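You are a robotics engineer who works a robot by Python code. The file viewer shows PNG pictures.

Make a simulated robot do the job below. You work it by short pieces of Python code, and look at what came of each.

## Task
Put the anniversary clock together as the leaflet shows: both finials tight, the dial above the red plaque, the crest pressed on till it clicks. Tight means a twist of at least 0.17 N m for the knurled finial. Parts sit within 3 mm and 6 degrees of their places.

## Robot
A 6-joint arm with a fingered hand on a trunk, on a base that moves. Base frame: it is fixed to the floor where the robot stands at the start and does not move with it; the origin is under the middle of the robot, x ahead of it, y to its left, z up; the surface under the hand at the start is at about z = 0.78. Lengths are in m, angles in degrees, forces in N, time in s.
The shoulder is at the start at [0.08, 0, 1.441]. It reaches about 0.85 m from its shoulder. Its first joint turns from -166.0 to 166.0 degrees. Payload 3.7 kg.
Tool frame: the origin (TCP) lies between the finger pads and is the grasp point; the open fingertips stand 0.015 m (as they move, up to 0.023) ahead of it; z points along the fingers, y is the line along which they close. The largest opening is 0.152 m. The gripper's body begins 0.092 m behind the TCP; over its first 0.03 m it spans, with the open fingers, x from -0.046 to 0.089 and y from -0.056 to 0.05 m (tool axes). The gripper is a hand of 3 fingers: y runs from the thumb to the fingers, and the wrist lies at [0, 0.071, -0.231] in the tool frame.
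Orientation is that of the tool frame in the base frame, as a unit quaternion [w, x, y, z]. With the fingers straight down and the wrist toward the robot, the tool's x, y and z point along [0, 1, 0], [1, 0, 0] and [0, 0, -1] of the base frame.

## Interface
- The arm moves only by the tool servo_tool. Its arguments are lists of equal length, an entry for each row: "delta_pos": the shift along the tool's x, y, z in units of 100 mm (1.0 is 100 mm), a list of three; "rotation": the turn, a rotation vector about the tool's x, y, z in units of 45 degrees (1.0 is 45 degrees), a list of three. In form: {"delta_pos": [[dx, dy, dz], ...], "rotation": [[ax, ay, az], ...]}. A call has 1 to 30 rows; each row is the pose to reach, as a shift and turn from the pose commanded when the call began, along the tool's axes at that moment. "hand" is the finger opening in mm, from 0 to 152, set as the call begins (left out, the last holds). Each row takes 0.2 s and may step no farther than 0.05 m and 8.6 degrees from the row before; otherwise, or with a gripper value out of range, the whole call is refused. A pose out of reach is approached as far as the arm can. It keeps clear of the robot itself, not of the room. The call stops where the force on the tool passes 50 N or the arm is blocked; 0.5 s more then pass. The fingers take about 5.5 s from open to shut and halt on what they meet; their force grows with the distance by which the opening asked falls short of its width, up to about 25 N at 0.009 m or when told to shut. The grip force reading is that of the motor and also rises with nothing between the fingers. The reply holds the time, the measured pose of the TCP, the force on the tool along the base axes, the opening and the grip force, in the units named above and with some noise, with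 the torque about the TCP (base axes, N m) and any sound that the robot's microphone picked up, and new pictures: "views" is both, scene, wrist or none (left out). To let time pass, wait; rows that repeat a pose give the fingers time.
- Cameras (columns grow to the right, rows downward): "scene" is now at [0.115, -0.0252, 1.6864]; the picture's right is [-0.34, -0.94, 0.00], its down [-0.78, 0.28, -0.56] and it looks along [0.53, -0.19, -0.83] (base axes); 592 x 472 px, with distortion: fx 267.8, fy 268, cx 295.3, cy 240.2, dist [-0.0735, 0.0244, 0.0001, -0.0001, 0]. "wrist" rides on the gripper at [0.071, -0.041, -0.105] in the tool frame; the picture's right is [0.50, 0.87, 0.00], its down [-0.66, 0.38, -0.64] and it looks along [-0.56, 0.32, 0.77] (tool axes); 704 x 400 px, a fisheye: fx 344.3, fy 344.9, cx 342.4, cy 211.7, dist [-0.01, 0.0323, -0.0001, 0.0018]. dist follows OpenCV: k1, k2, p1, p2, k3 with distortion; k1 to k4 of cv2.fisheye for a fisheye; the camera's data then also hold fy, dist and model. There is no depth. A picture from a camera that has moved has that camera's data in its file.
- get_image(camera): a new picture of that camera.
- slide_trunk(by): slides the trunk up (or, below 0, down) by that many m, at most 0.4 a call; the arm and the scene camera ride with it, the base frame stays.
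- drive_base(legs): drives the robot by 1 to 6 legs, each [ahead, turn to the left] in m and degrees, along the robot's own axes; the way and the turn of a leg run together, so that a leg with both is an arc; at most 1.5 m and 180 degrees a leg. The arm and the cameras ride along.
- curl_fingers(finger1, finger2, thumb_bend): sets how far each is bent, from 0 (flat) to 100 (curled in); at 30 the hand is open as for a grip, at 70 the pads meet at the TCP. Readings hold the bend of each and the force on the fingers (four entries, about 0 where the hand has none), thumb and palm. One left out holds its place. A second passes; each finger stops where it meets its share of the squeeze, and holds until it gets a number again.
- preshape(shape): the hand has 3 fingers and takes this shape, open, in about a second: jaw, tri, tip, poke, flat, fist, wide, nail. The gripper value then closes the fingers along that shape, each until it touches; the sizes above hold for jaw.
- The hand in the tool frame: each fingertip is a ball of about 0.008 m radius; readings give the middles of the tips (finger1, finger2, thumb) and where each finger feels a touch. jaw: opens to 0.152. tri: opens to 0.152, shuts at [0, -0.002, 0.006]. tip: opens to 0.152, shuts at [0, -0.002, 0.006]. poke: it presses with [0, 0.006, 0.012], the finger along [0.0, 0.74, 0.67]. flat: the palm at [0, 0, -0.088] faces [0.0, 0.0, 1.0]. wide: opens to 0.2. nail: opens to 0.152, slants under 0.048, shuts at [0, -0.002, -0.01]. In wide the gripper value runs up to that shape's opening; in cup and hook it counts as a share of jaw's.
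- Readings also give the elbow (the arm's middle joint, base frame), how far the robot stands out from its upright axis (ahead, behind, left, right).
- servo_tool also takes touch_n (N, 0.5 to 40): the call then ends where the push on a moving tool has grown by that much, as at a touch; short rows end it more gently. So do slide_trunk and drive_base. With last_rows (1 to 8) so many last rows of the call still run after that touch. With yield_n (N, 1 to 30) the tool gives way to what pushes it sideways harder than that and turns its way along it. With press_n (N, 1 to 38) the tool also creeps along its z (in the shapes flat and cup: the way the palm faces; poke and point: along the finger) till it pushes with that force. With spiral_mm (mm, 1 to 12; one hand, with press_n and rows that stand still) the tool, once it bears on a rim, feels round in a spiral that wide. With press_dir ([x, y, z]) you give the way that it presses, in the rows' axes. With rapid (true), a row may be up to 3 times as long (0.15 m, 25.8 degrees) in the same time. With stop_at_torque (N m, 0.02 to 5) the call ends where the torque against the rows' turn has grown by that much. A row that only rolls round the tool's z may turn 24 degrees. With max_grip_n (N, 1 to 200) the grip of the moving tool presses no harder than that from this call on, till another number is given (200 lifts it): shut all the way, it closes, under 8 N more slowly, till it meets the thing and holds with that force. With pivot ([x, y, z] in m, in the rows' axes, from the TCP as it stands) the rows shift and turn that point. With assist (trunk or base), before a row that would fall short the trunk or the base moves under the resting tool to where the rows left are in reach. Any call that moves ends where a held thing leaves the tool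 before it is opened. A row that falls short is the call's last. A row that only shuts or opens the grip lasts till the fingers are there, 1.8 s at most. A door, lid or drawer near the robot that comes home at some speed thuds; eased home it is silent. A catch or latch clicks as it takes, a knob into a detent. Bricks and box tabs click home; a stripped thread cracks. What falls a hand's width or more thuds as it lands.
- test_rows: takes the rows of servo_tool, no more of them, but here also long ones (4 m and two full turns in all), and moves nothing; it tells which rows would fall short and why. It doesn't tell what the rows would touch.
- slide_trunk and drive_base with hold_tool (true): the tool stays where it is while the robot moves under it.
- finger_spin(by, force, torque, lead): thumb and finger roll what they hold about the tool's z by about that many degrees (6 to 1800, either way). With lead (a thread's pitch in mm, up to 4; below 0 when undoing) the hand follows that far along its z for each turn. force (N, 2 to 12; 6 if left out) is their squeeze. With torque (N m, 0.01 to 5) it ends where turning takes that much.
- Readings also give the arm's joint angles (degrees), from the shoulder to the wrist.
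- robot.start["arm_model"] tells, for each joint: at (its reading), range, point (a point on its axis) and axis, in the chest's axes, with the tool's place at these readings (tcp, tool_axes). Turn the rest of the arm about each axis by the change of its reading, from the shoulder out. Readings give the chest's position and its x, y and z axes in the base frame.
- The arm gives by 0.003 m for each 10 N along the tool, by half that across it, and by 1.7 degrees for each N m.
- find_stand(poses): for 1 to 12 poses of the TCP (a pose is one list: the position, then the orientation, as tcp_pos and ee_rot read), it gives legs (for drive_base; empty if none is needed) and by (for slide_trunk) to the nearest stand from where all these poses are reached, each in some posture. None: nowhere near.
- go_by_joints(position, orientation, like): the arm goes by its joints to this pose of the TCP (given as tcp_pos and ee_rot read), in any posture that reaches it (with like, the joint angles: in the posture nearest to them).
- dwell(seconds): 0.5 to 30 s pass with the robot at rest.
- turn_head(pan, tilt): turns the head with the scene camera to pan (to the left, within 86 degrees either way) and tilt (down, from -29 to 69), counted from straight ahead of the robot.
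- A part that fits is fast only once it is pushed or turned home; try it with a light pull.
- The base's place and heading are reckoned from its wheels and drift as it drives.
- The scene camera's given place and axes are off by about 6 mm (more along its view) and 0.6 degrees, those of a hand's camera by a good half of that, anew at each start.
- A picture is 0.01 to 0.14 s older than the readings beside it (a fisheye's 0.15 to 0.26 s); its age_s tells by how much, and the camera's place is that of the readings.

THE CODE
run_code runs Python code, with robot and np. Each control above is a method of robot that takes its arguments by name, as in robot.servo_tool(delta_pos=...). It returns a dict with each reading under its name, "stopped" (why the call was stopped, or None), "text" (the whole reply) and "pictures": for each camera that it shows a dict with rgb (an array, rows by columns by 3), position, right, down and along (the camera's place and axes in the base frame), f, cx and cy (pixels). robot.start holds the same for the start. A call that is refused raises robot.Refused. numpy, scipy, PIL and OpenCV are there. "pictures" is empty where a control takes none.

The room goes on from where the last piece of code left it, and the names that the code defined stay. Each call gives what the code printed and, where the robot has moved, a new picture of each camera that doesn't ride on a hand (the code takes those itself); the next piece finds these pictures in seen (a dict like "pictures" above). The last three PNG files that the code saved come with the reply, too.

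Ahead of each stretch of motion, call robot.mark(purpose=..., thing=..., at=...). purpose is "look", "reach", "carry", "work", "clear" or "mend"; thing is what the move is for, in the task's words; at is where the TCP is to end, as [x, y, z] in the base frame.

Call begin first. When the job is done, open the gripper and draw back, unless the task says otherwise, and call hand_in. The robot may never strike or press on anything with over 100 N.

Request:
begin()

```text
The code runs in /workdir/runs/start0.
time_s: 0.0
tcp_pos: [0.4552, -0.4048, 1.0968]
ee_rot: [0.005, 0.708, 0.706, 0.0]
contact_force: [-0.4, -0.8, -0.2]
torque: [-0.02, 0.01, 0.0]
gripper_width: 0.152
gripper_force: 0.0
shape: jaw
bend: [30.0, 30.0, 30.0]
finger forces: [0.1, 0.0, 0.1, 0.0, 0.0, 0.1]
fingertips: [[0.0728, 0.0427, 0.0065], [-0.0734, 0.0425, 0.0061], [-0.0001, -0.0849, 0.006]]
joint angles: [43.0, 79.3, 0.0, 0.3, -27.1, -108.2, -44.7]
elbow: [0.3304, -0.2312, 1.4127]
trunk travel left (down, up): [-0.802, 0.038]
robot x, y, heading: [-0.0037, -0.003, 0.1]
stands out: [0.587, 0.268, 0.304, 0.491]
chest position: [0.012, 0.0006, 1.4437]
chest axes: [[1.0, 0.0, -0.0084], [0.0, 1.0, -0.0001], [0.0084, 0.0001, 1.0]]
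head pan, tilt: [-19.8, 55.2]
at 0 s; pictures: scene
```

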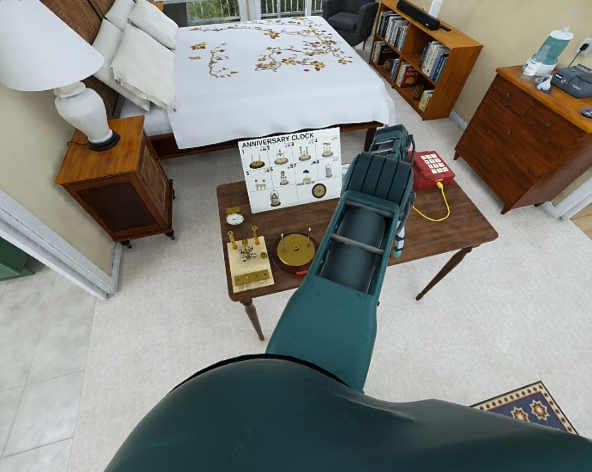

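```python
from PIL import Image
import cv2
print(robot.start.keys())
print(robot.start['arm_model'])
s=robot.get_image(camera='scene'); w=robot.get_image(camera='wrist')
print(s['text'])
ps=s['pictures']['scene']; pw=w['pictures']['wrist']
for p in (ps,pw): print({k:v for k,v in p.items() if k!='rgb'})
def save(p,name,box=None,sc=1):
    im=Image.fromarray(np.asarray(p['rgb']).astype(np.uint8))
    if box: im=im.crop(box)
    im=im.resize((int(im.width*sc),int(im.height*sc)),Image.LANCZOS); im.save(name)
save(ps,'a.png',(205,115,385,315),5)
save(pw,'b.png',None,2)
```

```text
dict_keys(['stopped', 'text', 'time_s', 'tcp_pos', 'ee_rot', 'contact_force', 'torque', 'gripper_width', 'gripper_force', 'shape', 'bend', 'finger forces', 'fingertips', 'joint angles', 'elbow', 'trunk travel left (down, up)', 'robot x, y, heading', 'stands out', 'chest position', 'chest axes', 'head pan, tilt', 'pictures', 'arm_model'])
{'at': [42.96, 79.29, 0.0, 0.33, -27.14, -108.15, -44.7], 'range': [[-164.0, 164.0], [-66.0, 124.0], [0.0, 0.0], [2.0, 147.0], [-164.0, 164.0], [-115.0, 55.0], [-172.0, 172.0]], 'point': [[0.0671, -0.0002, 0.0975], [0.068, -0.0002, -0.0008], [0.1417, -0.0687, -0.0192], [0.3184, -0.2332, -0.0277], [0.3744, -0.285, -0.0768], [0.5028, -0.4043, -0.1078], [0.4591, -0.4046, -0.1625]], 'axis': [[0.0084, 0.0001, -1.0], [-0.6815, -0.7318, -0.0058], [0.0, 0.0, 0.0], [-0.6815, -0.7318, -0.0058], [0.7213, -0.6703, -0.1742], [-0.55, -0.7073, 0.4441], [-0.6247, -0.0045, -0.7809]], 'slides': [False, False, False, False, False, False, False], 'tcp': [0.4375, -0.4057, -0.34], 'tool_axes': [[0.0011, 1.0, -0.0066], [0.9997, -0.0009, 0.0234], [0.0234, -0.0066, -0.9997]]}
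taken
{'position': array([ 0.115 , -0.0252,  1.6864]), 'right': array([-0.3379, -0.9412,  0.0029]), 'down': array([-0.7772,  0.2773, -0.5648]), 'along': array([ 0.5308, -0.1931, -0.8252]), 'f': 267.8, 'cx': 295.3, 'cy': 240.2, 'fy': 268.0, 'dist': array([-0.0735,  0.0244,  0.0001, -0.0001,  0.    ]), 'model': 'radial', 'age_s': 0.032}
{'position': array([ 0.4126, -0.3341,  1.199 ]), 'right': array([0.8656, 0.5007, 0.0029]), 'down': array([ 0.3784, -0.6579,  0.6511]), 'along': array([ 0.3279, -0.5626, -0.759 ]), 'f': 344.3, 'cx': 342.4, 'cy': 211.7, 'fy': 344.9, 'dist': array([-0.01  ,  0.0323, -0.0001,  0.0018]), 'model': 'fisheye', 'age_s': 0.218}
at 0 s; pictures: a.png, b.png
```

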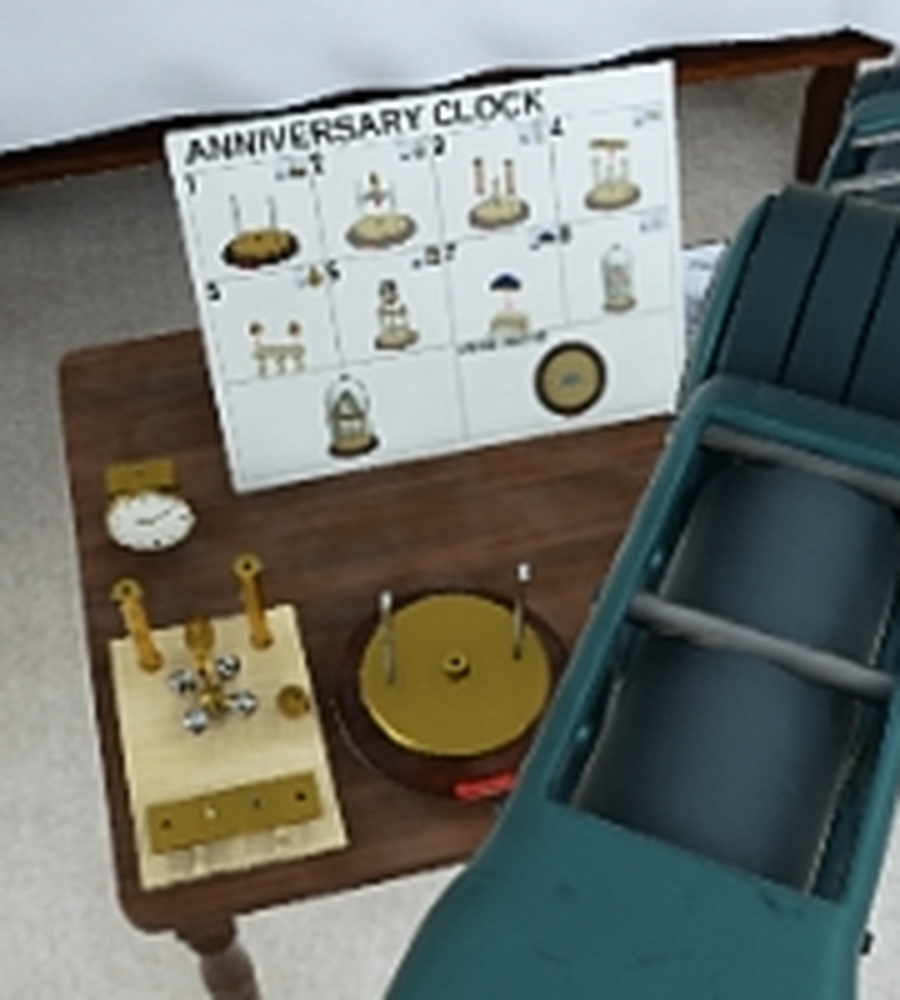

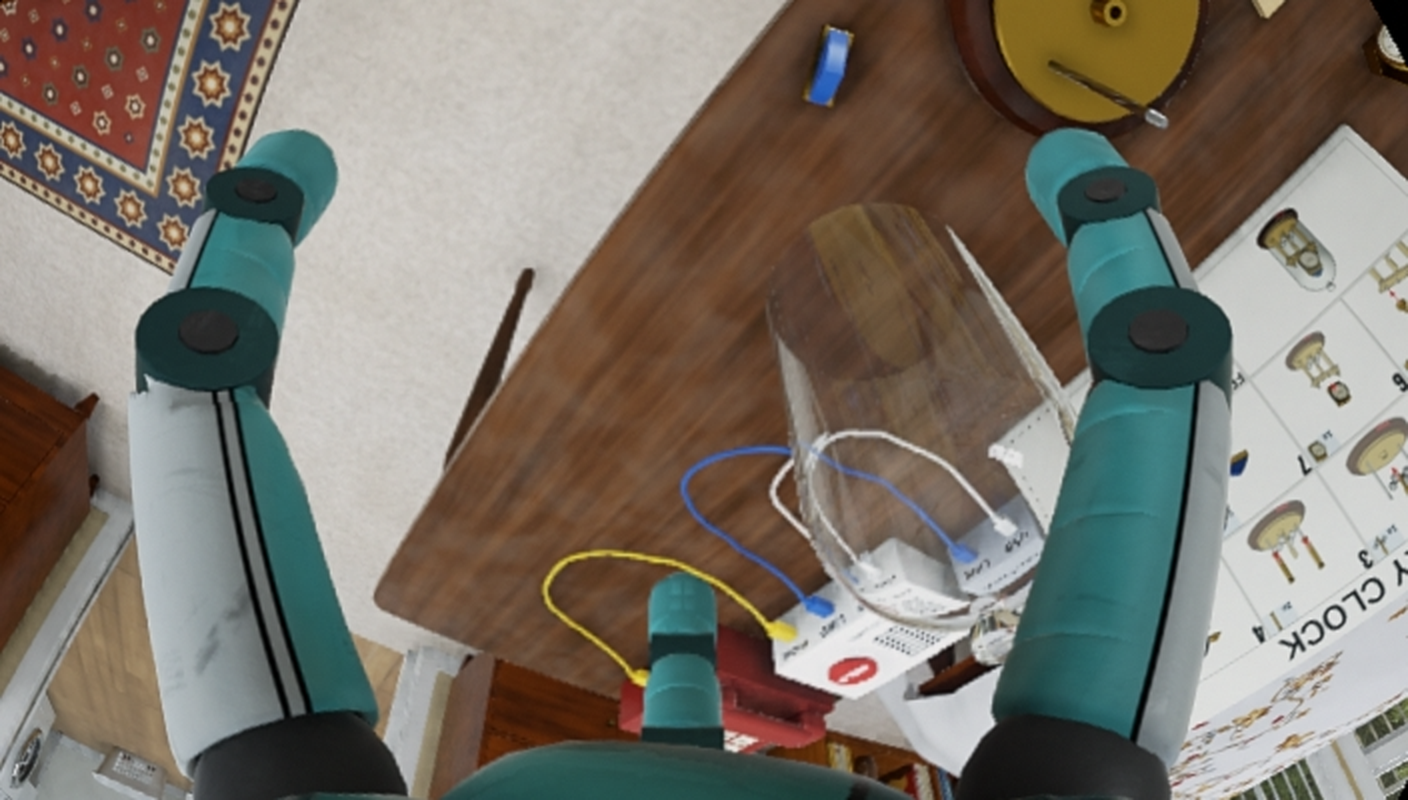

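```python
from scipy.spatial.transform import Rotation as Rot
from PIL import ImageDraw
def K(p): return np.array([[p['f'],0,p['cx']],[0,p['fy'],p['cy']],[0,0,1.]])
def CR(p):
    M=np.array([p['right'],p['down'],p['along']]).T
    u,_,vt=np.linalg.svd(M); return u@vt
def ray(p,uv):
    uv=np.array(uv,float).reshape(-1,1,2)
    if p['model']=='fisheye':
        x=(uv[:,0,0]-p['cx'])/p['f']; y=(uv[:,0,1]-p['cy'])/p['fy']; rd=np.hypot(x,y); th=rd.copy(); k=p['dist']
        for i in range(20):
            g=th*(1+k[0]*th**2+k[1]*th**4+k[2]*th**6+k[3]*th**8)-rd
            dg=1+3*k[0]*th**2+5*k[1]*th**4+7*k[2]*th**6+9*k[3]*th**8
            th-=g/dg
        s=np.sin(th)/np.maximum(rd,1e-9); d=np.c_[x*s,y*s,np.cos(th)]
    else:
        n=cv2.undistortPointsIter(uv,K(p),np.array(p['dist']),None,None,(3,50,1e-9))[:,0]; d=np.c_[n,np.ones(len(n))]
    d=d/np.linalg.norm(d,axis=1)[:,None]
    d=d@CR(p).T
    return d[0] if len(d)==1 else d
def proj(p,X):
    X=np.array(X,float).reshape(-1,3); c=(X-p['position'])@CR(p)
    if p['model']=='fisheye':
        r=np.hypot(c[:,0],c[:,1]); th=np.arctan2(r,c[:,2]); k=p['dist']
        rd=th*(1+k[0]*th**2+k[1]*th**4+k[2]*th**6+k[3]*th**8); s=rd/np.maximum(r,1e-12)
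        o=np.c_[c[:,0]*s*p['f']+p['cx'],c[:,1]*s*p['fy']+p['cy']]
    else:
        o=cv2.projectPoints(c,np.zeros(3),np.zeros(3),K(p),np.array(p['dist']))[0][:,0]
    return o[0] if len(o)==1 else o
def onz(p,uv,z):
    d=ray(p,uv); o=np.array(p['position'])
    if d.ndim==1: return o+d*(z-o[2])/d[2]
    return o+d*((z-o[2])/d[:,2])[:,None]
def tri(obs):
    A=np.zeros((3,3));b=np.zeros(3)
    for p,uv in obs:
        d=ray(p,uv);M=np.eye(3)-np.outer(d,d);A+=M;b+=M@p['position']
    X=np.linalg.solve(A,b)
    return X,[np.round(proj(p,X)-uv,1) for p,uv in obs]
def zoom(p,name,box,sc=6,grid=10,pts=None,gamma=1.0):
    a=np.asarray(p['rgb']).astype(float); a=255*(np.clip(a,0,255)/255)**gamma
    im=Image.fromarray(a.astype(np.uint8)).crop(box)
    im=im.resize((int(im.width*sc),int(im.height*sc)),Image.BICUBIC); d=ImageDraw.Draw(im)
    if grid:
        for x in range((box[0]//grid+1)*grid,box[2],grid):
            X=(x-box[0]+.5)*sc; d.line([X,0,X,8],fill=(255,0,255)); d.line([X,im.height-8,X,im.height],fill=(255,0,255)); d.text((X+2,8),str(x),fill=(255,0,255))
            for y in range((box[1]//grid+1)*grid,box[3],grid):
                Y=(y-box[1]+.5)*sc; d.ellipse([X-1,Y-1,X+1,Y+1],fill=(255,0,255))
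        for y in range((box[1]//grid+1)*grid,box[3],grid):
            Y=(y-box[1]+.5)*sc; d.line([0,Y,8,Y],fill=(255,0,255)); d.text((10,Y-5),str(y),fill=(255,0,255))
    if pts is not None:
        for u,v in np.array(pts).reshape(-1,2):
            X=(u-box[0]+.5)*sc;Y=(v-box[1]+.5)*sc; d.ellipse([X-1.5,Y-1.5,X+1.5,Y+1.5],fill=(0,255,0))
    im.save(name)
def grab(cam,n=6):
    L=[robot.get_image(camera=cam)['pictures'][cam] for i in range(n)]
    p=dict(L[-1]); p['rgb']=np.mean([np.asarray(l['rgb']).astype(float) for l in L],0)
    for k in('position','right','down','along'): p[k]=np.mean([l[k] for l in L],0)
    return p
np.set_printoptions(precision=4,suppress=True,linewidth=160)
S0=grab('scene',8);W0=grab('wrist',8)
zoom(S0,'a.png',(215,195,325,300),9)
zoom(S0,'b.png',(230,120,350,220),9,grid=0)
for n,uv,z in [('base',(296,248),.81),('leafletBL',(252,213),.78),('leafletBR',(340,197),.78),('dial',(235,219),.8),('tray',(234,292),.78),('tray',(274,284),.78),('tray',(227,243),.79),('tray',(263,236),.79),('table',(228,300),.78),('table',(217,186),.78),('table',(498,236),.78)]:
    print(n,onz(S0,uv,z))
print('crest',onz(W0,(415,33),.79),'base',onz(W0,(553,5),.81),'dome',onz(W0,(432,147),.78))
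```

```text
base [ 0.6432 -0.2204  0.81  ]
leafletBL [ 0.8992 -0.1063  0.78  ]
leafletBR [ 0.8566 -0.5143  0.78  ]
dial [ 0.8742 -0.0279  0.8   ]
tray [0.5581 0.05   0.78  ]
tray [ 0.54   -0.0969  0.78  ]
tray [0.7715 0.0297 0.79  ]
tray [ 0.7558 -0.1172  0.79  ]
table [0.535  0.0772 0.78  ]
table [1.1213 0.0105 0.78  ]
table [ 0.4248 -1.0688  0.78  ]
crest [ 0.5252 -0.3567  0.79  ] base [ 0.6352 -0.2226  0.81  ] dome [ 0.6436 -0.476   0.78  ]
at 0 s; pictures: a.png, b.png
```

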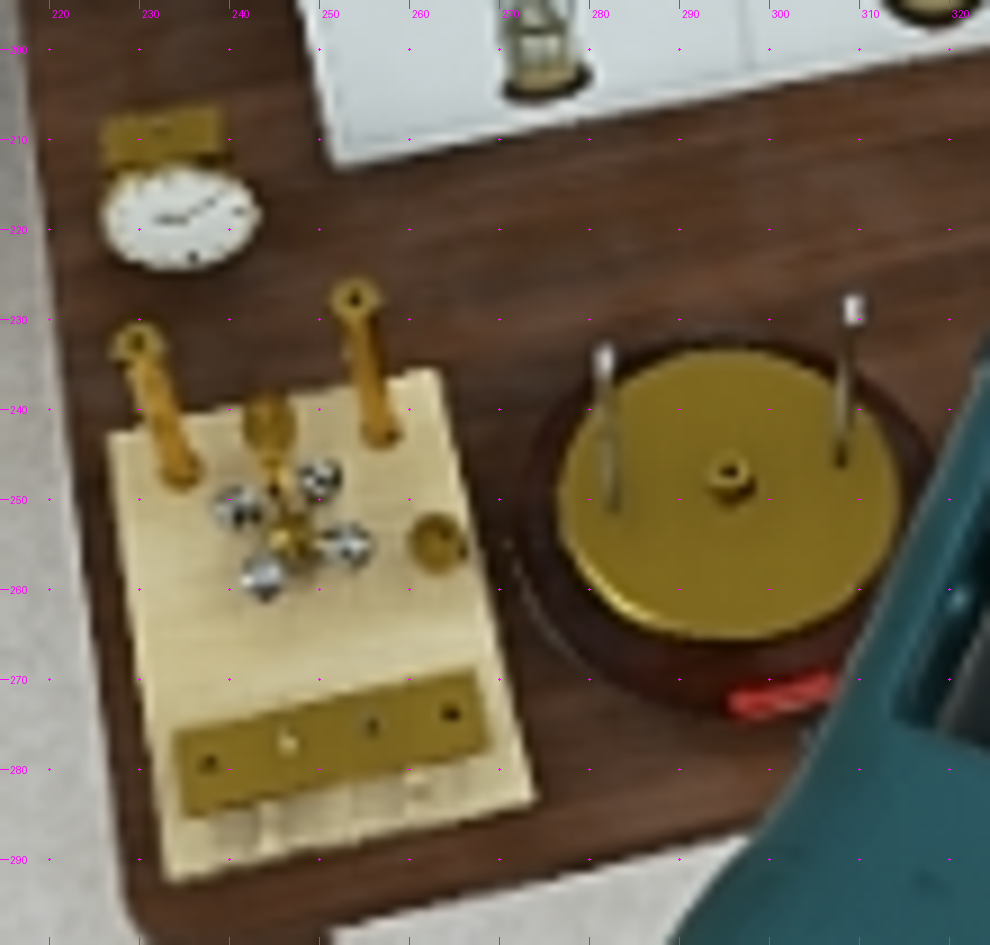

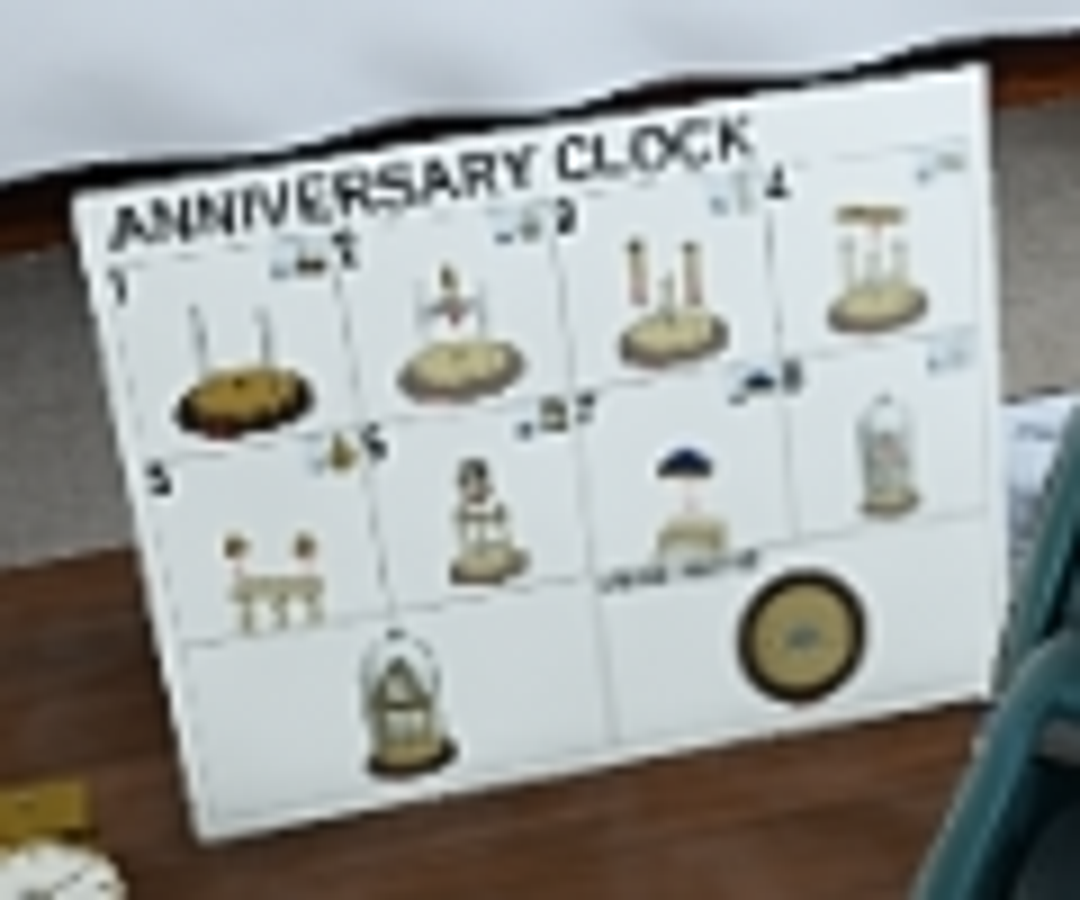

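```python
from scipy.optimize import least_squares
AM=robot.start['arm_model']; q0=np.array(AM['at']); RNG=np.array(AM['range'])
PT=np.array(AM['point']);AX=np.array(AM['axis']);T0=np.array(AM['tcp']);R0=np.array(AM['tool_axes']).T
u,_,vt=np.linalg.svd(R0);R0=u@vt
def fk(q):
    R=np.eye(3);t=np.zeros(3);pts=[]
    for i in range(7):
        pts.append(R@PT[i]+t)
        if i==2: continue
        Ri=Rot.from_rotvec(AX[i]/np.linalg.norm(AX[i])*np.radians(q[i]-q0[i])).as_matrix()
        t=t+R@(PT[i]-Ri@PT[i]);R=R@Ri
    return R@T0+t,R@R0,np.array(pts)
IDX=[0,1,3,4,5,6]
def ik(p,R,chest,qs):
    pc=np.array(p)-chest
    def f(x):
        q=np.zeros(7);q[IDX]=x;a,b,_=fk(q)
        return np.r_[(a-pc)*10,Rot.from_matrix(b@R.T).as_rotvec()]
    lo=RNG[IDX,0];hi=RNG[IDX,1]
    r=least_squares(f,np.clip(np.array(qs)[IDX],lo+.1,hi-.1),bounds=(lo,hi))
    q=np.zeros(7);q[IDX]=r.x
    return q,np.linalg.norm(r.fun)
RD=np.array([[0,1,0],[1,0,0],[0,0,-1.]]).T
def Ry(yaw): return Rot.from_euler('z',yaw,degrees=True).as_matrix()@RD
def q2R(q): return Rot.from_quat([q[1],q[2],q[3],q[0]]).as_matrix()
def R2q(R): x,y,z,w=Rot.from_matrix(R).as_quat(); return [w,x,y,z]
print('leg foot',onz(S0,(262,338),0),onz(S0,(418,299),0))
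ch=np.array([0.012+.17,0,1.4437-.2])
for n,p in [('dial',(0.86,-0.03,.83)),('col',(.735,0,.87)),('plate',(.575,-.025,.82)),('base',(.64,-.22,.9)),('basehi',(.64,-.22,1.05)),('crest',(.525,-.357,.8)),('dome',(.644,-.476,1.06)),('domehi',(.644,-.476,1.35))]:
    print(n)
    for rng in (range(180,-1,-30),range(210,361,30)):
        q=np.array([0,60,0,60,0,-20,0.])
        for i,yaw in enumerate(rng):
            if i==0:
                best=min((ik(p,Ry(yaw),ch,[0,60,0,60,a,b,c]) for a,b,c in [(0,-20,0),(0,-20,150),(0,-20,-150),(60,-30,0),(-60,-30,0)]),key=lambda t:round(t[1],3)+abs(t[0][4])*1e-6)
                q,e=best
            else: q,e=ik(p,Ry(yaw),ch,q)
            print('  ',yaw,np.round(q),round(e,3))
zoom(W0,'a.png',(560,40,704,350),4,grid=0)
Image.open('a.png').rotate(135,expand=True).save('a.png')
zoom(W0,'b.png',(380,0,704,100),4)
```

```text
leg foot [0.5825 0.0195 0.    ] [ 0.4692 -1.0375  0.    ]
dial
   180 [  4.  48.   0.  54.   6. -62. 172.] 0.061
   150 [  9.  71.   0.   2.  19. -41. 172.] 0.501
   120 [ 14.  68.   0.   2.  35. -38. 172.] 0.922
   90 [ 18.  62.   0.   2.  57. -31. 172.] 1.313
   60 [  5.  68.   0.   2. 158.  55. 105.] 0.798
   30 [  6.  65.   0.   2. 164.  55. 129.] 1.065
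   0 [  1.  62.   0.   2. 164.  55. 172.] 1.243
   210 [  7.  51.   0.  47.  25. -67. 140.] 0.0
   240 [  9.  66.   0.  13.  40. -69. 100.] 0.011
   270 [  9.  66.   0.  13.  39. -81.  74.] 0.149
   300 [  8.  67.   0.  13.  31. -92.  50.] 0.273
   330 [  5.  67.   0.  13.  16. -99.  24.] 0.356
   360 [   3.   68.    0.   13.   -2. -102.   -3.] 0.382
col
   180 [  -1.   27.    0.  102.   -4.  -90. -172.] 0.148
   150 [  -5.   29.    0.   99.  -22.  -94. -154.] 0.0
   120 [  -8.   33.    0.   91.  -38. -104. -129.] 0.0
   90 [  -9.   38.    0.   82.  -46. -115. -105.] 0.061
   60 [ -10.   33.    0.   86.  -49. -115.  -87.] 0.446
   30 [  -7.   23.    0.  101.  -36. -115.  -54.] 0.781
   0 [   0.   16.    0.  108.    0. -115.    0.] 0.916
   210 [  5.  29.   0.  99.  22. -94. 154.] 0.0
   240 [   8.   33.    0.   91.   38. -104.  129.] 0.0
   270 [   9.   38.    0.   82.   46. -115.  106.] 0.06
   300 [  10.   33.    0.   86.   49. -115.   87.] 0.446
   330 [   7.   23.    0.  101.   36. -115.   54.] 0.781
   360 [   0.   16.    0.  108.    0. -115.    0.] 0.916
plate
   180 [  7.  -0.   0. 132.   7. -92. 172.] 0.066
   150 [ 16.  -8.   0. 134.  15. -80. 172.] 0.553
   120 [ 31. -25.   0. 133.  35. -48. 172.] 0.963
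   90 [ 36. -34.   0. 125.  56. -23. 172.] 1.287
   60 [ 11. -29.   0. 132. 158.  55. 105.] 1.096
   30 [ 11. -32.   0. 129. 164.  55. 135.] 1.283
   0 [  2. -34.   0. 126. 164.  55. 172.] 1.401
   210 [ 13.   2.   0. 129.  26. -99. 149.] 0.0
   240 [  17.    7.    0.  123.   42. -112.  126.] 0.0
   270 [  18.    4.    0.  124.   47. -115.  104.] 0.264
   300 [  13.   -3.    0.  129.   38. -115.   76.] 0.568
   330 [   7.  -10.    0.  133.   19. -115.   38.] 0.778
   360 [   4.  -12.    0.  133.   -3. -115.   -7.] 0.838
base
   180 [  35.   27.    0.  111.   22. -103.  157.] 0.0
   150 [  29.   26.    0.  114.    1. -100.  172.] 0.163
   120 [  23.   27.    0.  112.  -15. -101.  172.] 0.625
   90 [  19.   30.    0.  108.  -28. -104.  172.] 1.085
   60 [  16.   32.    0.  104.  -39. -108.  172.] 1.541
   30 [  15.   35.    0.  100.  -50. -112.  172.] 1.988
   0 [  14.   36.    0.   97.  -60. -115.  172.] 2.423
   210 [  38.   31.    0.  104.   40. -112.  135.] 0.0
   240 [  41.   30.    0.  102.   53. -115.  116.] 0.236
   270 [  43.   25.    0.  106.   57. -115.   95.] 0.585
   300 [  39.   14.    0.  118.   40. -115.   57.] 0.904
   330 [  29.    7.    0.  124.    0. -115.    1.] 1.031
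   360 [  20.   14.    0.  119.  -40. -115.  -56.] 0.909
basehi
   180 [  40.   42.    0.  121.   36. -115.  171.] 0.237
   150 [  24.   40.    0.  126.  -11. -115.  172.] 0.272
   120 [  15.   43.    0.  118.  -40. -115.  172.] 0.419
   90 [  12.   45.    0.  113.  -55. -115.  172.] 0.758
   60 [  11.   46.    0.  110.  -66. -115.  172.] 1.158
   30 [  10.   47.    0.  107.  -76. -115.  172.] 1.575
   0 [  10.   48.    0.  103.  -86. -115.  172.] 1.995
   210 [  45.   43.    0.  114.   59. -115.  156.] 0.29
   240 [  49.   43.    0.  109.   77. -115.  139.] 0.462
   270 [  51.   41.    0.  107.   88. -115.  124.] 0.737
   300 [  53.   37.    0.  109.   93. -115.  107.] 1.073
   330 [  54.   29.    0.  118.   89. -115.   80.] 1.428
   360 [   6.   37.    0.  109.  -94. -115. -107.] 1.079
crest
   180 [ 60.  22.   0.  95.  34. -94. 129.] 0.0
   150 [ 57.  18.   0. 101.  17. -83. 157.] 0.0
   120 [ 55.  16.   0. 104.   6. -79. 172.] 0.254
   90 [ 59.  12.   0. 107.  11. -73. 172.] 0.759
   60 [ 71.  -7.   0. 106.  42. -30. 172.] 1.202
   30 [ 52.  -5.   0. 111. 148.  55.  92.] 0.964
   0 [ 55.  -8.   0. 109. 155.  55. 120.] 1.203
   210 [  62.   28.    0.   85.   42. -109.  104.] 0.0
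   240 [  61.   28.    0.   83.   42. -115.   83.] 0.227
   270 [  58.   20.    0.   94.   31. -115.   56.] 0.565
   300 [  53.   13.    0.  102.    6. -115.   12.] 0.737
   330 [  49.   16.    0.   99.  -22. -115.  -36.] 0.675
   360 [  45.   25.    0.   87.  -40. -115.  -72.] 0.403
dome
   180 [ 56.  73.   0.  50.  32. -97. 136.] 0.0
   150 [ 53.  68.   0.  62.  14. -93. 162.] 0.0
   120 [ 49.  66.   0.  67.  -3. -92. 172.] 0.3
   90 [ 44.  62.   0.  74. -17. -91. 172.] 0.77
   60 [ 41.  59.   0.  79. -28. -91. 172.] 1.239
   30 [ 39.  57.   0.  81. -37. -91. 172.] 1.708
   0 [ 37.  56.   0.  82. -45. -91. 172.] 2.176
   210 [ 57.  88.   0.  13.  40. -96. 100.] 0.018
   240 [  56.   88.    0.   13.   38. -109.   74.] 0.156
   270 [  54.   92.    0.    6.   26. -115.   43.] 0.272
   300 [  51.   94.    0.    2.    7. -115.   12.] 0.362
   330 [  48.   94.    0.    2.  -15. -115.  -24.] 0.332
   360 [  45.   89.    0.   12.  -32. -115.  -56.] 0.232
domehi
   180 [ 56. 115.   0.  13.  32. -90. 135.] 0.236
   150 [ 53. 116.   0.  13.  14. -84. 161.] 0.156
   120 [ 50. 117.   0.  12.   1. -82. 172.] 0.33
   90 [ 40.  96.   0.  56. -29. -96. 172.] 0.73
   60 [ 36.  90.   0.  66. -44. -95. 172.] 1.121
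   30 [ 33.  86.   0.  71. -55. -92. 172.] 1.535
   0 [ 32.  84.   0.  73. -64. -90. 172.] 1.961
   210 [  58.  115.    0.   13.   42. -100.  110.] 0.361
   240 [  57.  115.    0.   13.   43. -112.   84.] 0.501
   270 [  55.  120.    0.    2.   32. -115.   54.] 0.644
   300 [  52.  120.    0.    2.   13. -115.   22.] 0.825
   330 [  47.  120.    0.    2.  -23. -115.  -37.] 0.765
   360 [  44.  118.    0.    5.  -38. -115.  -64.] 0.591
at 0 s; pictures: a.png, b.png
```

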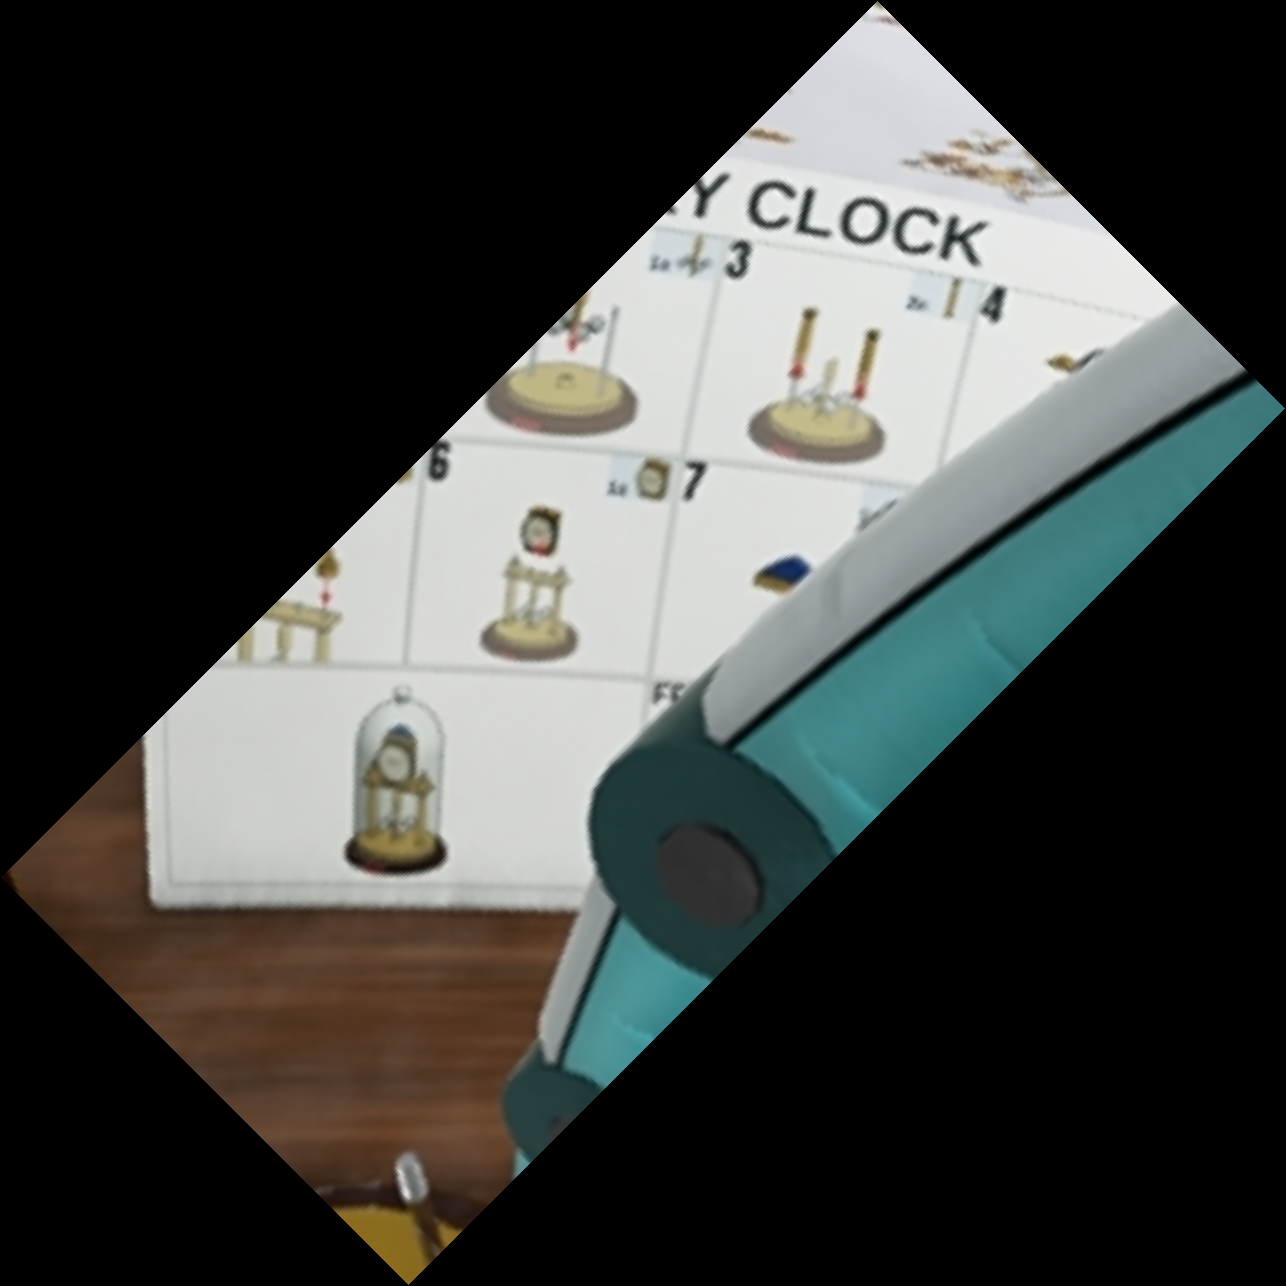

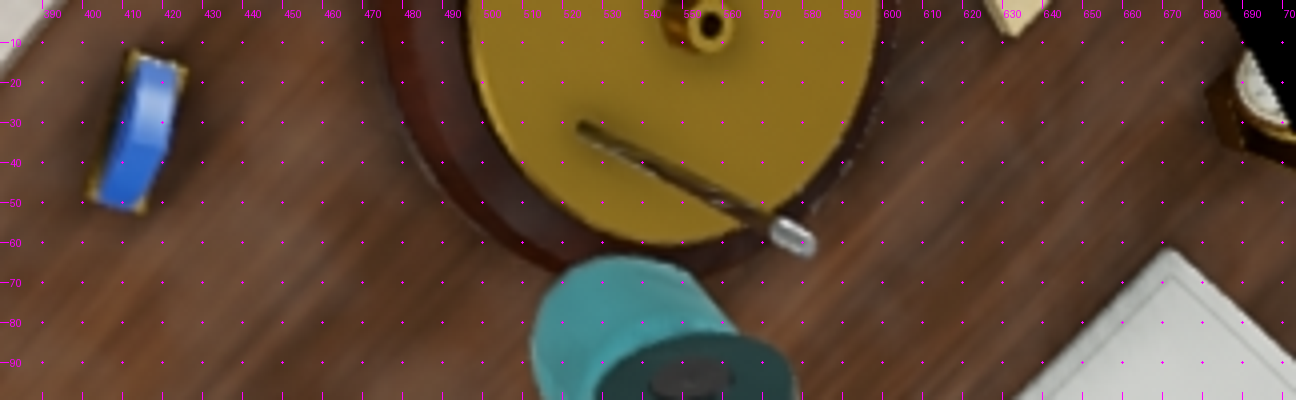

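```python
import time
AXn=AX/np.maximum(np.linalg.norm(AX,axis=1),1e-9)[:,None]
def rod(a,t):
    Kx=np.array([[0,-a[2],a[1]],[a[2],0,-a[0]],[-a[1],a[0],0]]);return np.eye(3)+np.sin(t)*Kx+(1-np.cos(t))*Kx@Kx
def fkj(q):
    R=np.eye(3);t=np.zeros(3);P=[];A=[]
    for i in IDX:
        P.append(R@PT[i]+t);A.append(R@AXn[i])
        Ri=rod(AXn[i],np.radians(q[i]-q0[i]));t=t+R@(PT[i]-Ri@PT[i]);R=R@Ri
    p=R@T0+t;P=np.array(P);A=np.array(A)
    return p,R@R0,np.r_[np.cross(A,p-P).T,A.T],P
def ik2(p,R,chest,qs,it=40):
    pc=np.array(p)-chest;q=np.array(qs,float)
    for k in range(it):
        a,b,J,_=fkj(q);e=np.r_[(pc-a)*5,cv2.Rodrigues(R@b.T)[0][:,0]];J=J.copy();J[:3]*=5
        if np.linalg.norm(e)<1e-4:break
        d=np.linalg.solve(J.T@J+1e-3*np.eye(6),J.T@e);d*=min(1,.5/max(abs(d)))
        q[IDX]+=np.degrees(d);q[3]=max(q[3],16)
    q[6]=(q[6]+180)%360-180
    return q,np.linalg.norm(e)
def ok(q,e,m=1): return e<2e-3 and all(q[IDX]>=RNG[IDX,0]+m) and all(q[IDX]<=RNG[IDX,1]-m)
t=time.time()
print('rel yaw 0..180 step 15; rows dz (tcp below shoulder), cols r')
rs=np.arange(.25,.68,.05)
print('      ',' '.join('%-13.2f'%r for r in rs))
for dz in np.arange(.1,.71,.05):
    line=[]
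    for r in rs:
        s='';q=np.array([0,40,0,50,0,-100,0.])
        for yaw in range(0,181,15):
            q2,e=ik2((r+.068,0,-dz),Ry(yaw),np.zeros(3),[0,40,0,50,-20,-90,-yaw],20)
            s+='#' if ok(q2,e) else ('.' if e>2e-3 else '-')
        line.append(s)
    print('%.2f  '%dz,' '.join(line))
print(time.time()-t)
```

```text
rel yaw 0..180 step 15; rows dz (tcp below shoulder), cols r
       0.25          0.30          0.35          0.40          0.45          0.50          0.55          0.60          0.65         
0.10   ------------- ------------- ------------- ------------- ------------- ------------- ....--------- .......#####- ..........##-
0.15   ------------- ------------- ------------- ------------- ------------- ------------- ....-----###- .......#####- ..........##-
0.20   ------------- ------------- ------------- ------------- ------------- ------------- ...-----####- ......######- .........###-
0.25   ------------- ------------- ------------- ------------- ------------- ---------###- ...----#####- ......######- .........###-
0.30   ------------- ------------- ------------- ------------- ---------###- --------####- ...----#####- .......#####- .........###-
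0.35   ------------- -----------#- ----------##- ---------###- --------####- -------#####- ....--######- .......#####- ..........##-
0.40   ---------##-- ---------###- --------####- --------####- -------#####- ------######- .....#######- ........####- ...........#-
0.45   --------####- --------####- -------#####- -------#####- ------######- ..---#######- ......######- .........###- .............
0.50   -------#####- -------#####- ------######- ------######- -----#######- ....########- .......#####- ..........##- .............
0.55   ------######- ------######- -----#######- -----#######- ..##########- ......######- .........###- ............. .............
0.60   -----#######- -----#######- ----########- ############- .....#######- ........####- ...........#- ............. .............
0.65   ---#########- --##########- ############- .....#######- .......#####- ...........#- ............. ............. .............
0.70   ############- ############- .....#######- ........####- ...........#- ............. ............. ............. .............
3.4128215312957764
at 0 s; pictures: none, as the robot has not moved
```

```python
from scipy.spatial.transform import Slerp
from scipy.interpolate import PchipInterpolator
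ST=dict(robot.start)
def upd(r,show=True):
    global ST
    ST={**ST,**{k:v for k,v in r.items() if k!='pictures'}}
    if show:
        R=q2R(r['ee_rot']);e=Rot.from_matrix(R@RD.T).as_euler('zyx',degrees=True)
        print('t',r['time_s'],'p',r['tcp_pos'],'yaw/tilt',np.round(e,1),'F',r['contact_force'],'T',r['torque'],'w',r['gripper_width'],'gf',r['gripper_force'],'q',r['joint angles'],'chz',r['chest position'][2],'STOP' if r['stopped'] else '',r['stopped'] or '')
        known=set(robot.start.keys())
        for k in r:
            if k not in known: print('   ',k,':',r[k])
    return r
def cur(): return np.array(ST['tcp_pos']),q2R(ST['ee_rot'])
def tiltR(yaw,tilt,toward=0):
    a=np.radians(toward);ax=np.array([np.sin(a),-np.cos(a),0])
    return Rot.from_rotvec(ax*np.radians(tilt)).as_matrix()@Ry(yaw)
def path(wps,step=.035,rstep=7.,start=None,blend=True):
    p0,R0_=start or cur()
    P=[p0];Rs=[R0_]
    for p,R in wps: P.append(np.array(p,float));Rs.append(Rs[-1] if R is None else (Ry(R) if np.isscalar(R) else R))
    P=np.array(P);RR=Rot.from_matrix(Rs)
    L=[max(np.linalg.norm(P[i+1]-P[i])/step,np.degrees((RR[i].inv()*RR[i+1]).magnitude())/rstep,1e-3) for i in range(len(P)-1)]
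    s=np.r_[0,np.cumsum(L)];n=int(np.ceil(s[-1]+1)) if s[-1]>1 else 1
    w=np.ones(n)
    if n>=3:w[0]=w[-1]=.5
    u=np.minimum(np.cumsum(w)/w.sum()*s[-1],s[-1])
    pp=PchipInterpolator(s,P)(u) if blend else np.array([np.interp(u,s,P[:,k]) for k in range(3)]).T
    rr=Slerp(s,RR)(u)
    dp=((pp-p0)@R0_/.1);dr=(RR[0].inv()*rr).as_rotvec()/np.radians(45)
    return dict(delta_pos=dp.tolist(),rotation=dr.tolist())
def test(wps,**k):
    r=robot.test_rows(**path(wps,**k));print(r['text'][:600]);return r
def go(wps,step=.035,rstep=7.,blend=True,**k):
    return upd(robot.servo_tool(**path(wps,step,rstep,blend=blend),**k))
L=[robot.get_image(camera='wrist') for i in range(4)]
print(L[0].keys())
for l in L: print(l['pictures']['wrist']['position'],l['pictures']['wrist']['along'])
Rl=tiltR(52,25,-8)
print(ik2((.55,-.24,1.07),Rl,np.array(ST['chest position']),ST['joint angles']))
test([((.55,-.24,1.07),Rl)])
```

```text
dict_keys(['stopped', 'text', 'taken', 'pictures'])
[ 0.4126 -0.3341  1.199 ] [ 0.3279 -0.5626 -0.759 ]
[ 0.4126 -0.3341  1.199 ] [ 0.3279 -0.5626 -0.759 ]
[ 0.4126 -0.3341  1.199 ] [ 0.3279 -0.5626 -0.759 ]
[ 0.4126 -0.3341  1.199 ] [ 0.3279 -0.5626 -0.759 ]
(array([  22.4761,   31.9863,    0.    ,   92.32  ,  -34.4448, -109.3836,  -83.0115]), np.float64(2.521065725245624e-06))
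would fall short: row 1, 2, 3, 4, 5, 6, 7, 8, 9, 10 (row 1: joint 3 at its end (1 is at the shoulder); short by 0.008 m and 2.0 degrees; another posture of the arm reaches the last pose; with assist the robot looks for a place from which the rows are in reach)
fingertips at the last pose, as now bent (base frame): [[0.522, -0.162, 1.046], [0.625, -0.249, 1.101], [0.502, -0.306, 1.047]]
at 0 s; pictures: scene
```

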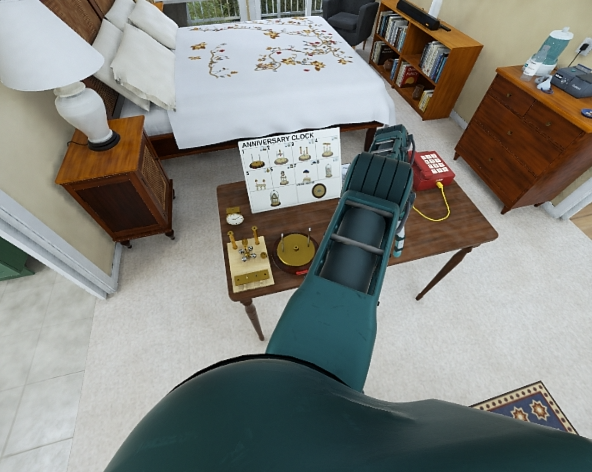

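```python
robot.mark(purpose='look',thing='leaflet',at=[.73,-.24,1.07])
r=upd(robot.go_by_joints(position=[.55,-.24,1.07],orientation=R2q(Rl),like=[22.5,32,0,92.3,-34.4,-109.4,-83]))
WV={};SV={}
def snap(name,n=4):
    p=grab('wrist',n);p['tcp'],p['R']=cur();p['tips']=np.array(ST['fingertips']);WV[name]=p;return p
p=snap('l0');SV['l0']=grab('scene',4)
if not r['stopped'] and np.linalg.norm(cur()[0]-[.55,-.24,1.07])<.01:
    r=upd(robot.drive_base(legs=[[.18,0]]));print(r['text'])
    p=snap('l1',8);SV['l1']=grab('scene',4)
save(WV['l0'],'a.png',None,2);save(p,'b.png',None,2)
```

```text
t 3.6 p [0.5487, -0.2402, 1.07] yaw/tilt [ 51.2 -24.9  -3.9] F [0.6, -0.1, -1.0] T [-0.03, 0.01, -0.03] w 0.152 gf 0.0 q [22.8, 31.2, 0.0, 95.6, -34.4, -110.6, -83.9] chz 1.4439  
t 5.8 p [0.7228, -0.2378, 1.07] yaw/tilt [ 51.1 -24.9  -4.1] F [-0.5, 0.5, 0.4] T [-0.02, 0.0, -0.01] w 0.152 gf 0.1 q [22.4, 32.2, 0.0, 93.0, -34.5, -109.7, -83.0] chz 1.4409  
time_s: 5.8
tcp_pos: [0.7228, -0.2378, 1.07]
ee_rot: [0.215, 0.318, 0.923, 0.039]
contact_force: [-0.5, 0.5, 0.4]
torque: [-0.02, 0.0, -0.01]
gripper_width: 0.152
gripper_force: 0.1
shape: jaw
bend: [30.0, 30.0, 30.0]
finger forces: [0.0, 0.0, 0.0, 0.0, 0.0, 0.1]
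fingertips: [[0.0728, 0.0427, 0.0065], [-0.0734, 0.0425, 0.0061], [-0.0001, -0.0849, 0.006]]
joint angles: [22.4, 32.2, 0.0, 93.0, -34.5, -109.7, -83.0]
elbow: [0.4511, -0.0811, 1.1691]
trunk travel left (down, up): [-0.802, 0.038]
robot x, y, heading: [0.1769, -0.0019, 0.0]
stands out: [0.639, 0.268, 0.304, 0.318]
chest position: [0.1748, 0.0023, 1.4409]
chest axes: [[1.0, 0.0004, 0.0003], [-0.0004, 1.0, -0.0025], [-0.0003, 0.0025, 1.0]]
head pan, tilt: [-19.7, 55.2]
at 6 s; pictures: scene, a.png, b.png
```

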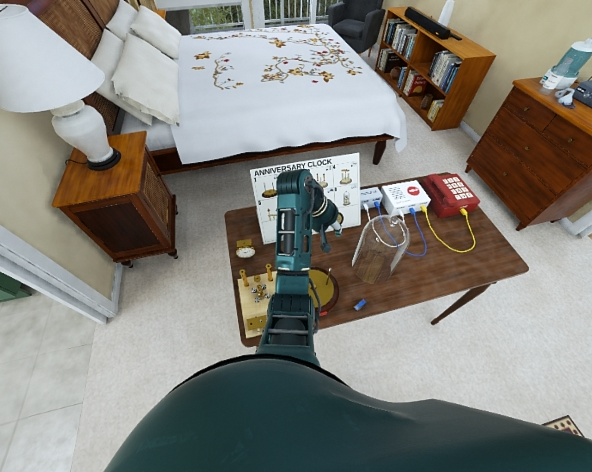

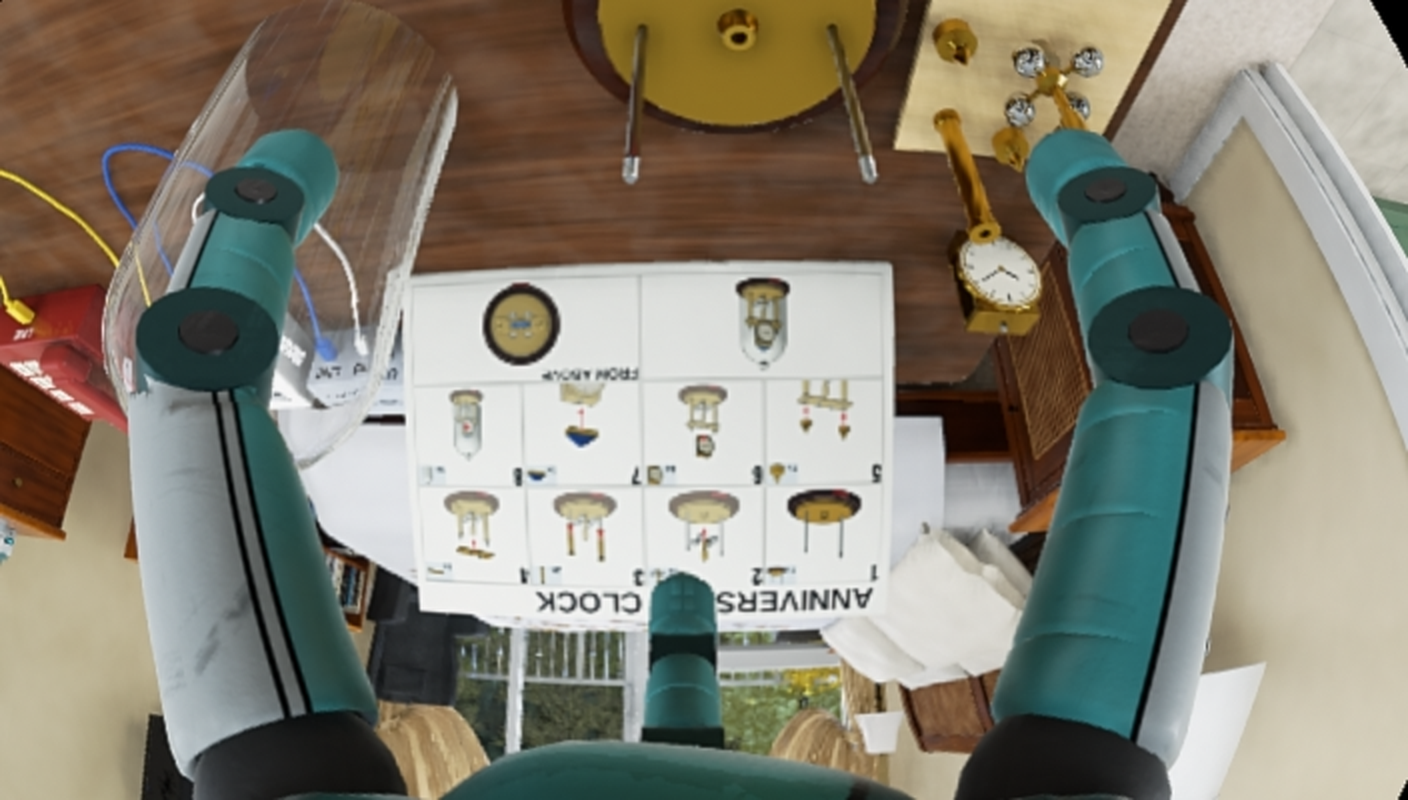

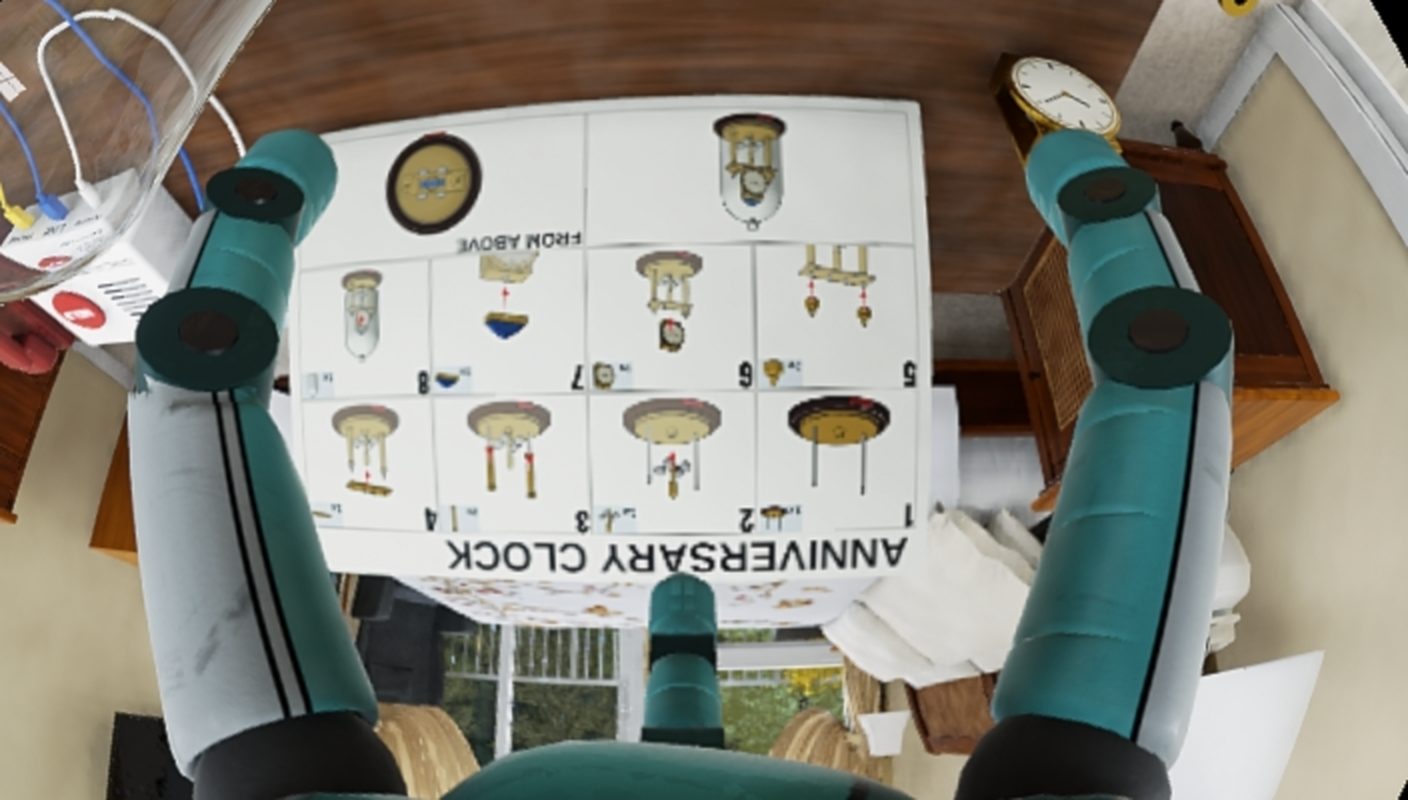

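```python
p=WV['l1']
zoom(p,'a.png',(285,45,470,280),6,grid=0);Image.open('a.png').rotate(180).save('a.png')
zoom(p,'b.png',(140,50,305,280),6,grid=0);Image.open('b.png').rotate(180).save('b.png')
zoom(WV['l0'],'c.png',(280,0,600,180),5)
```

```text
at 6 s; pictures: a.png, b.png, c.png
```

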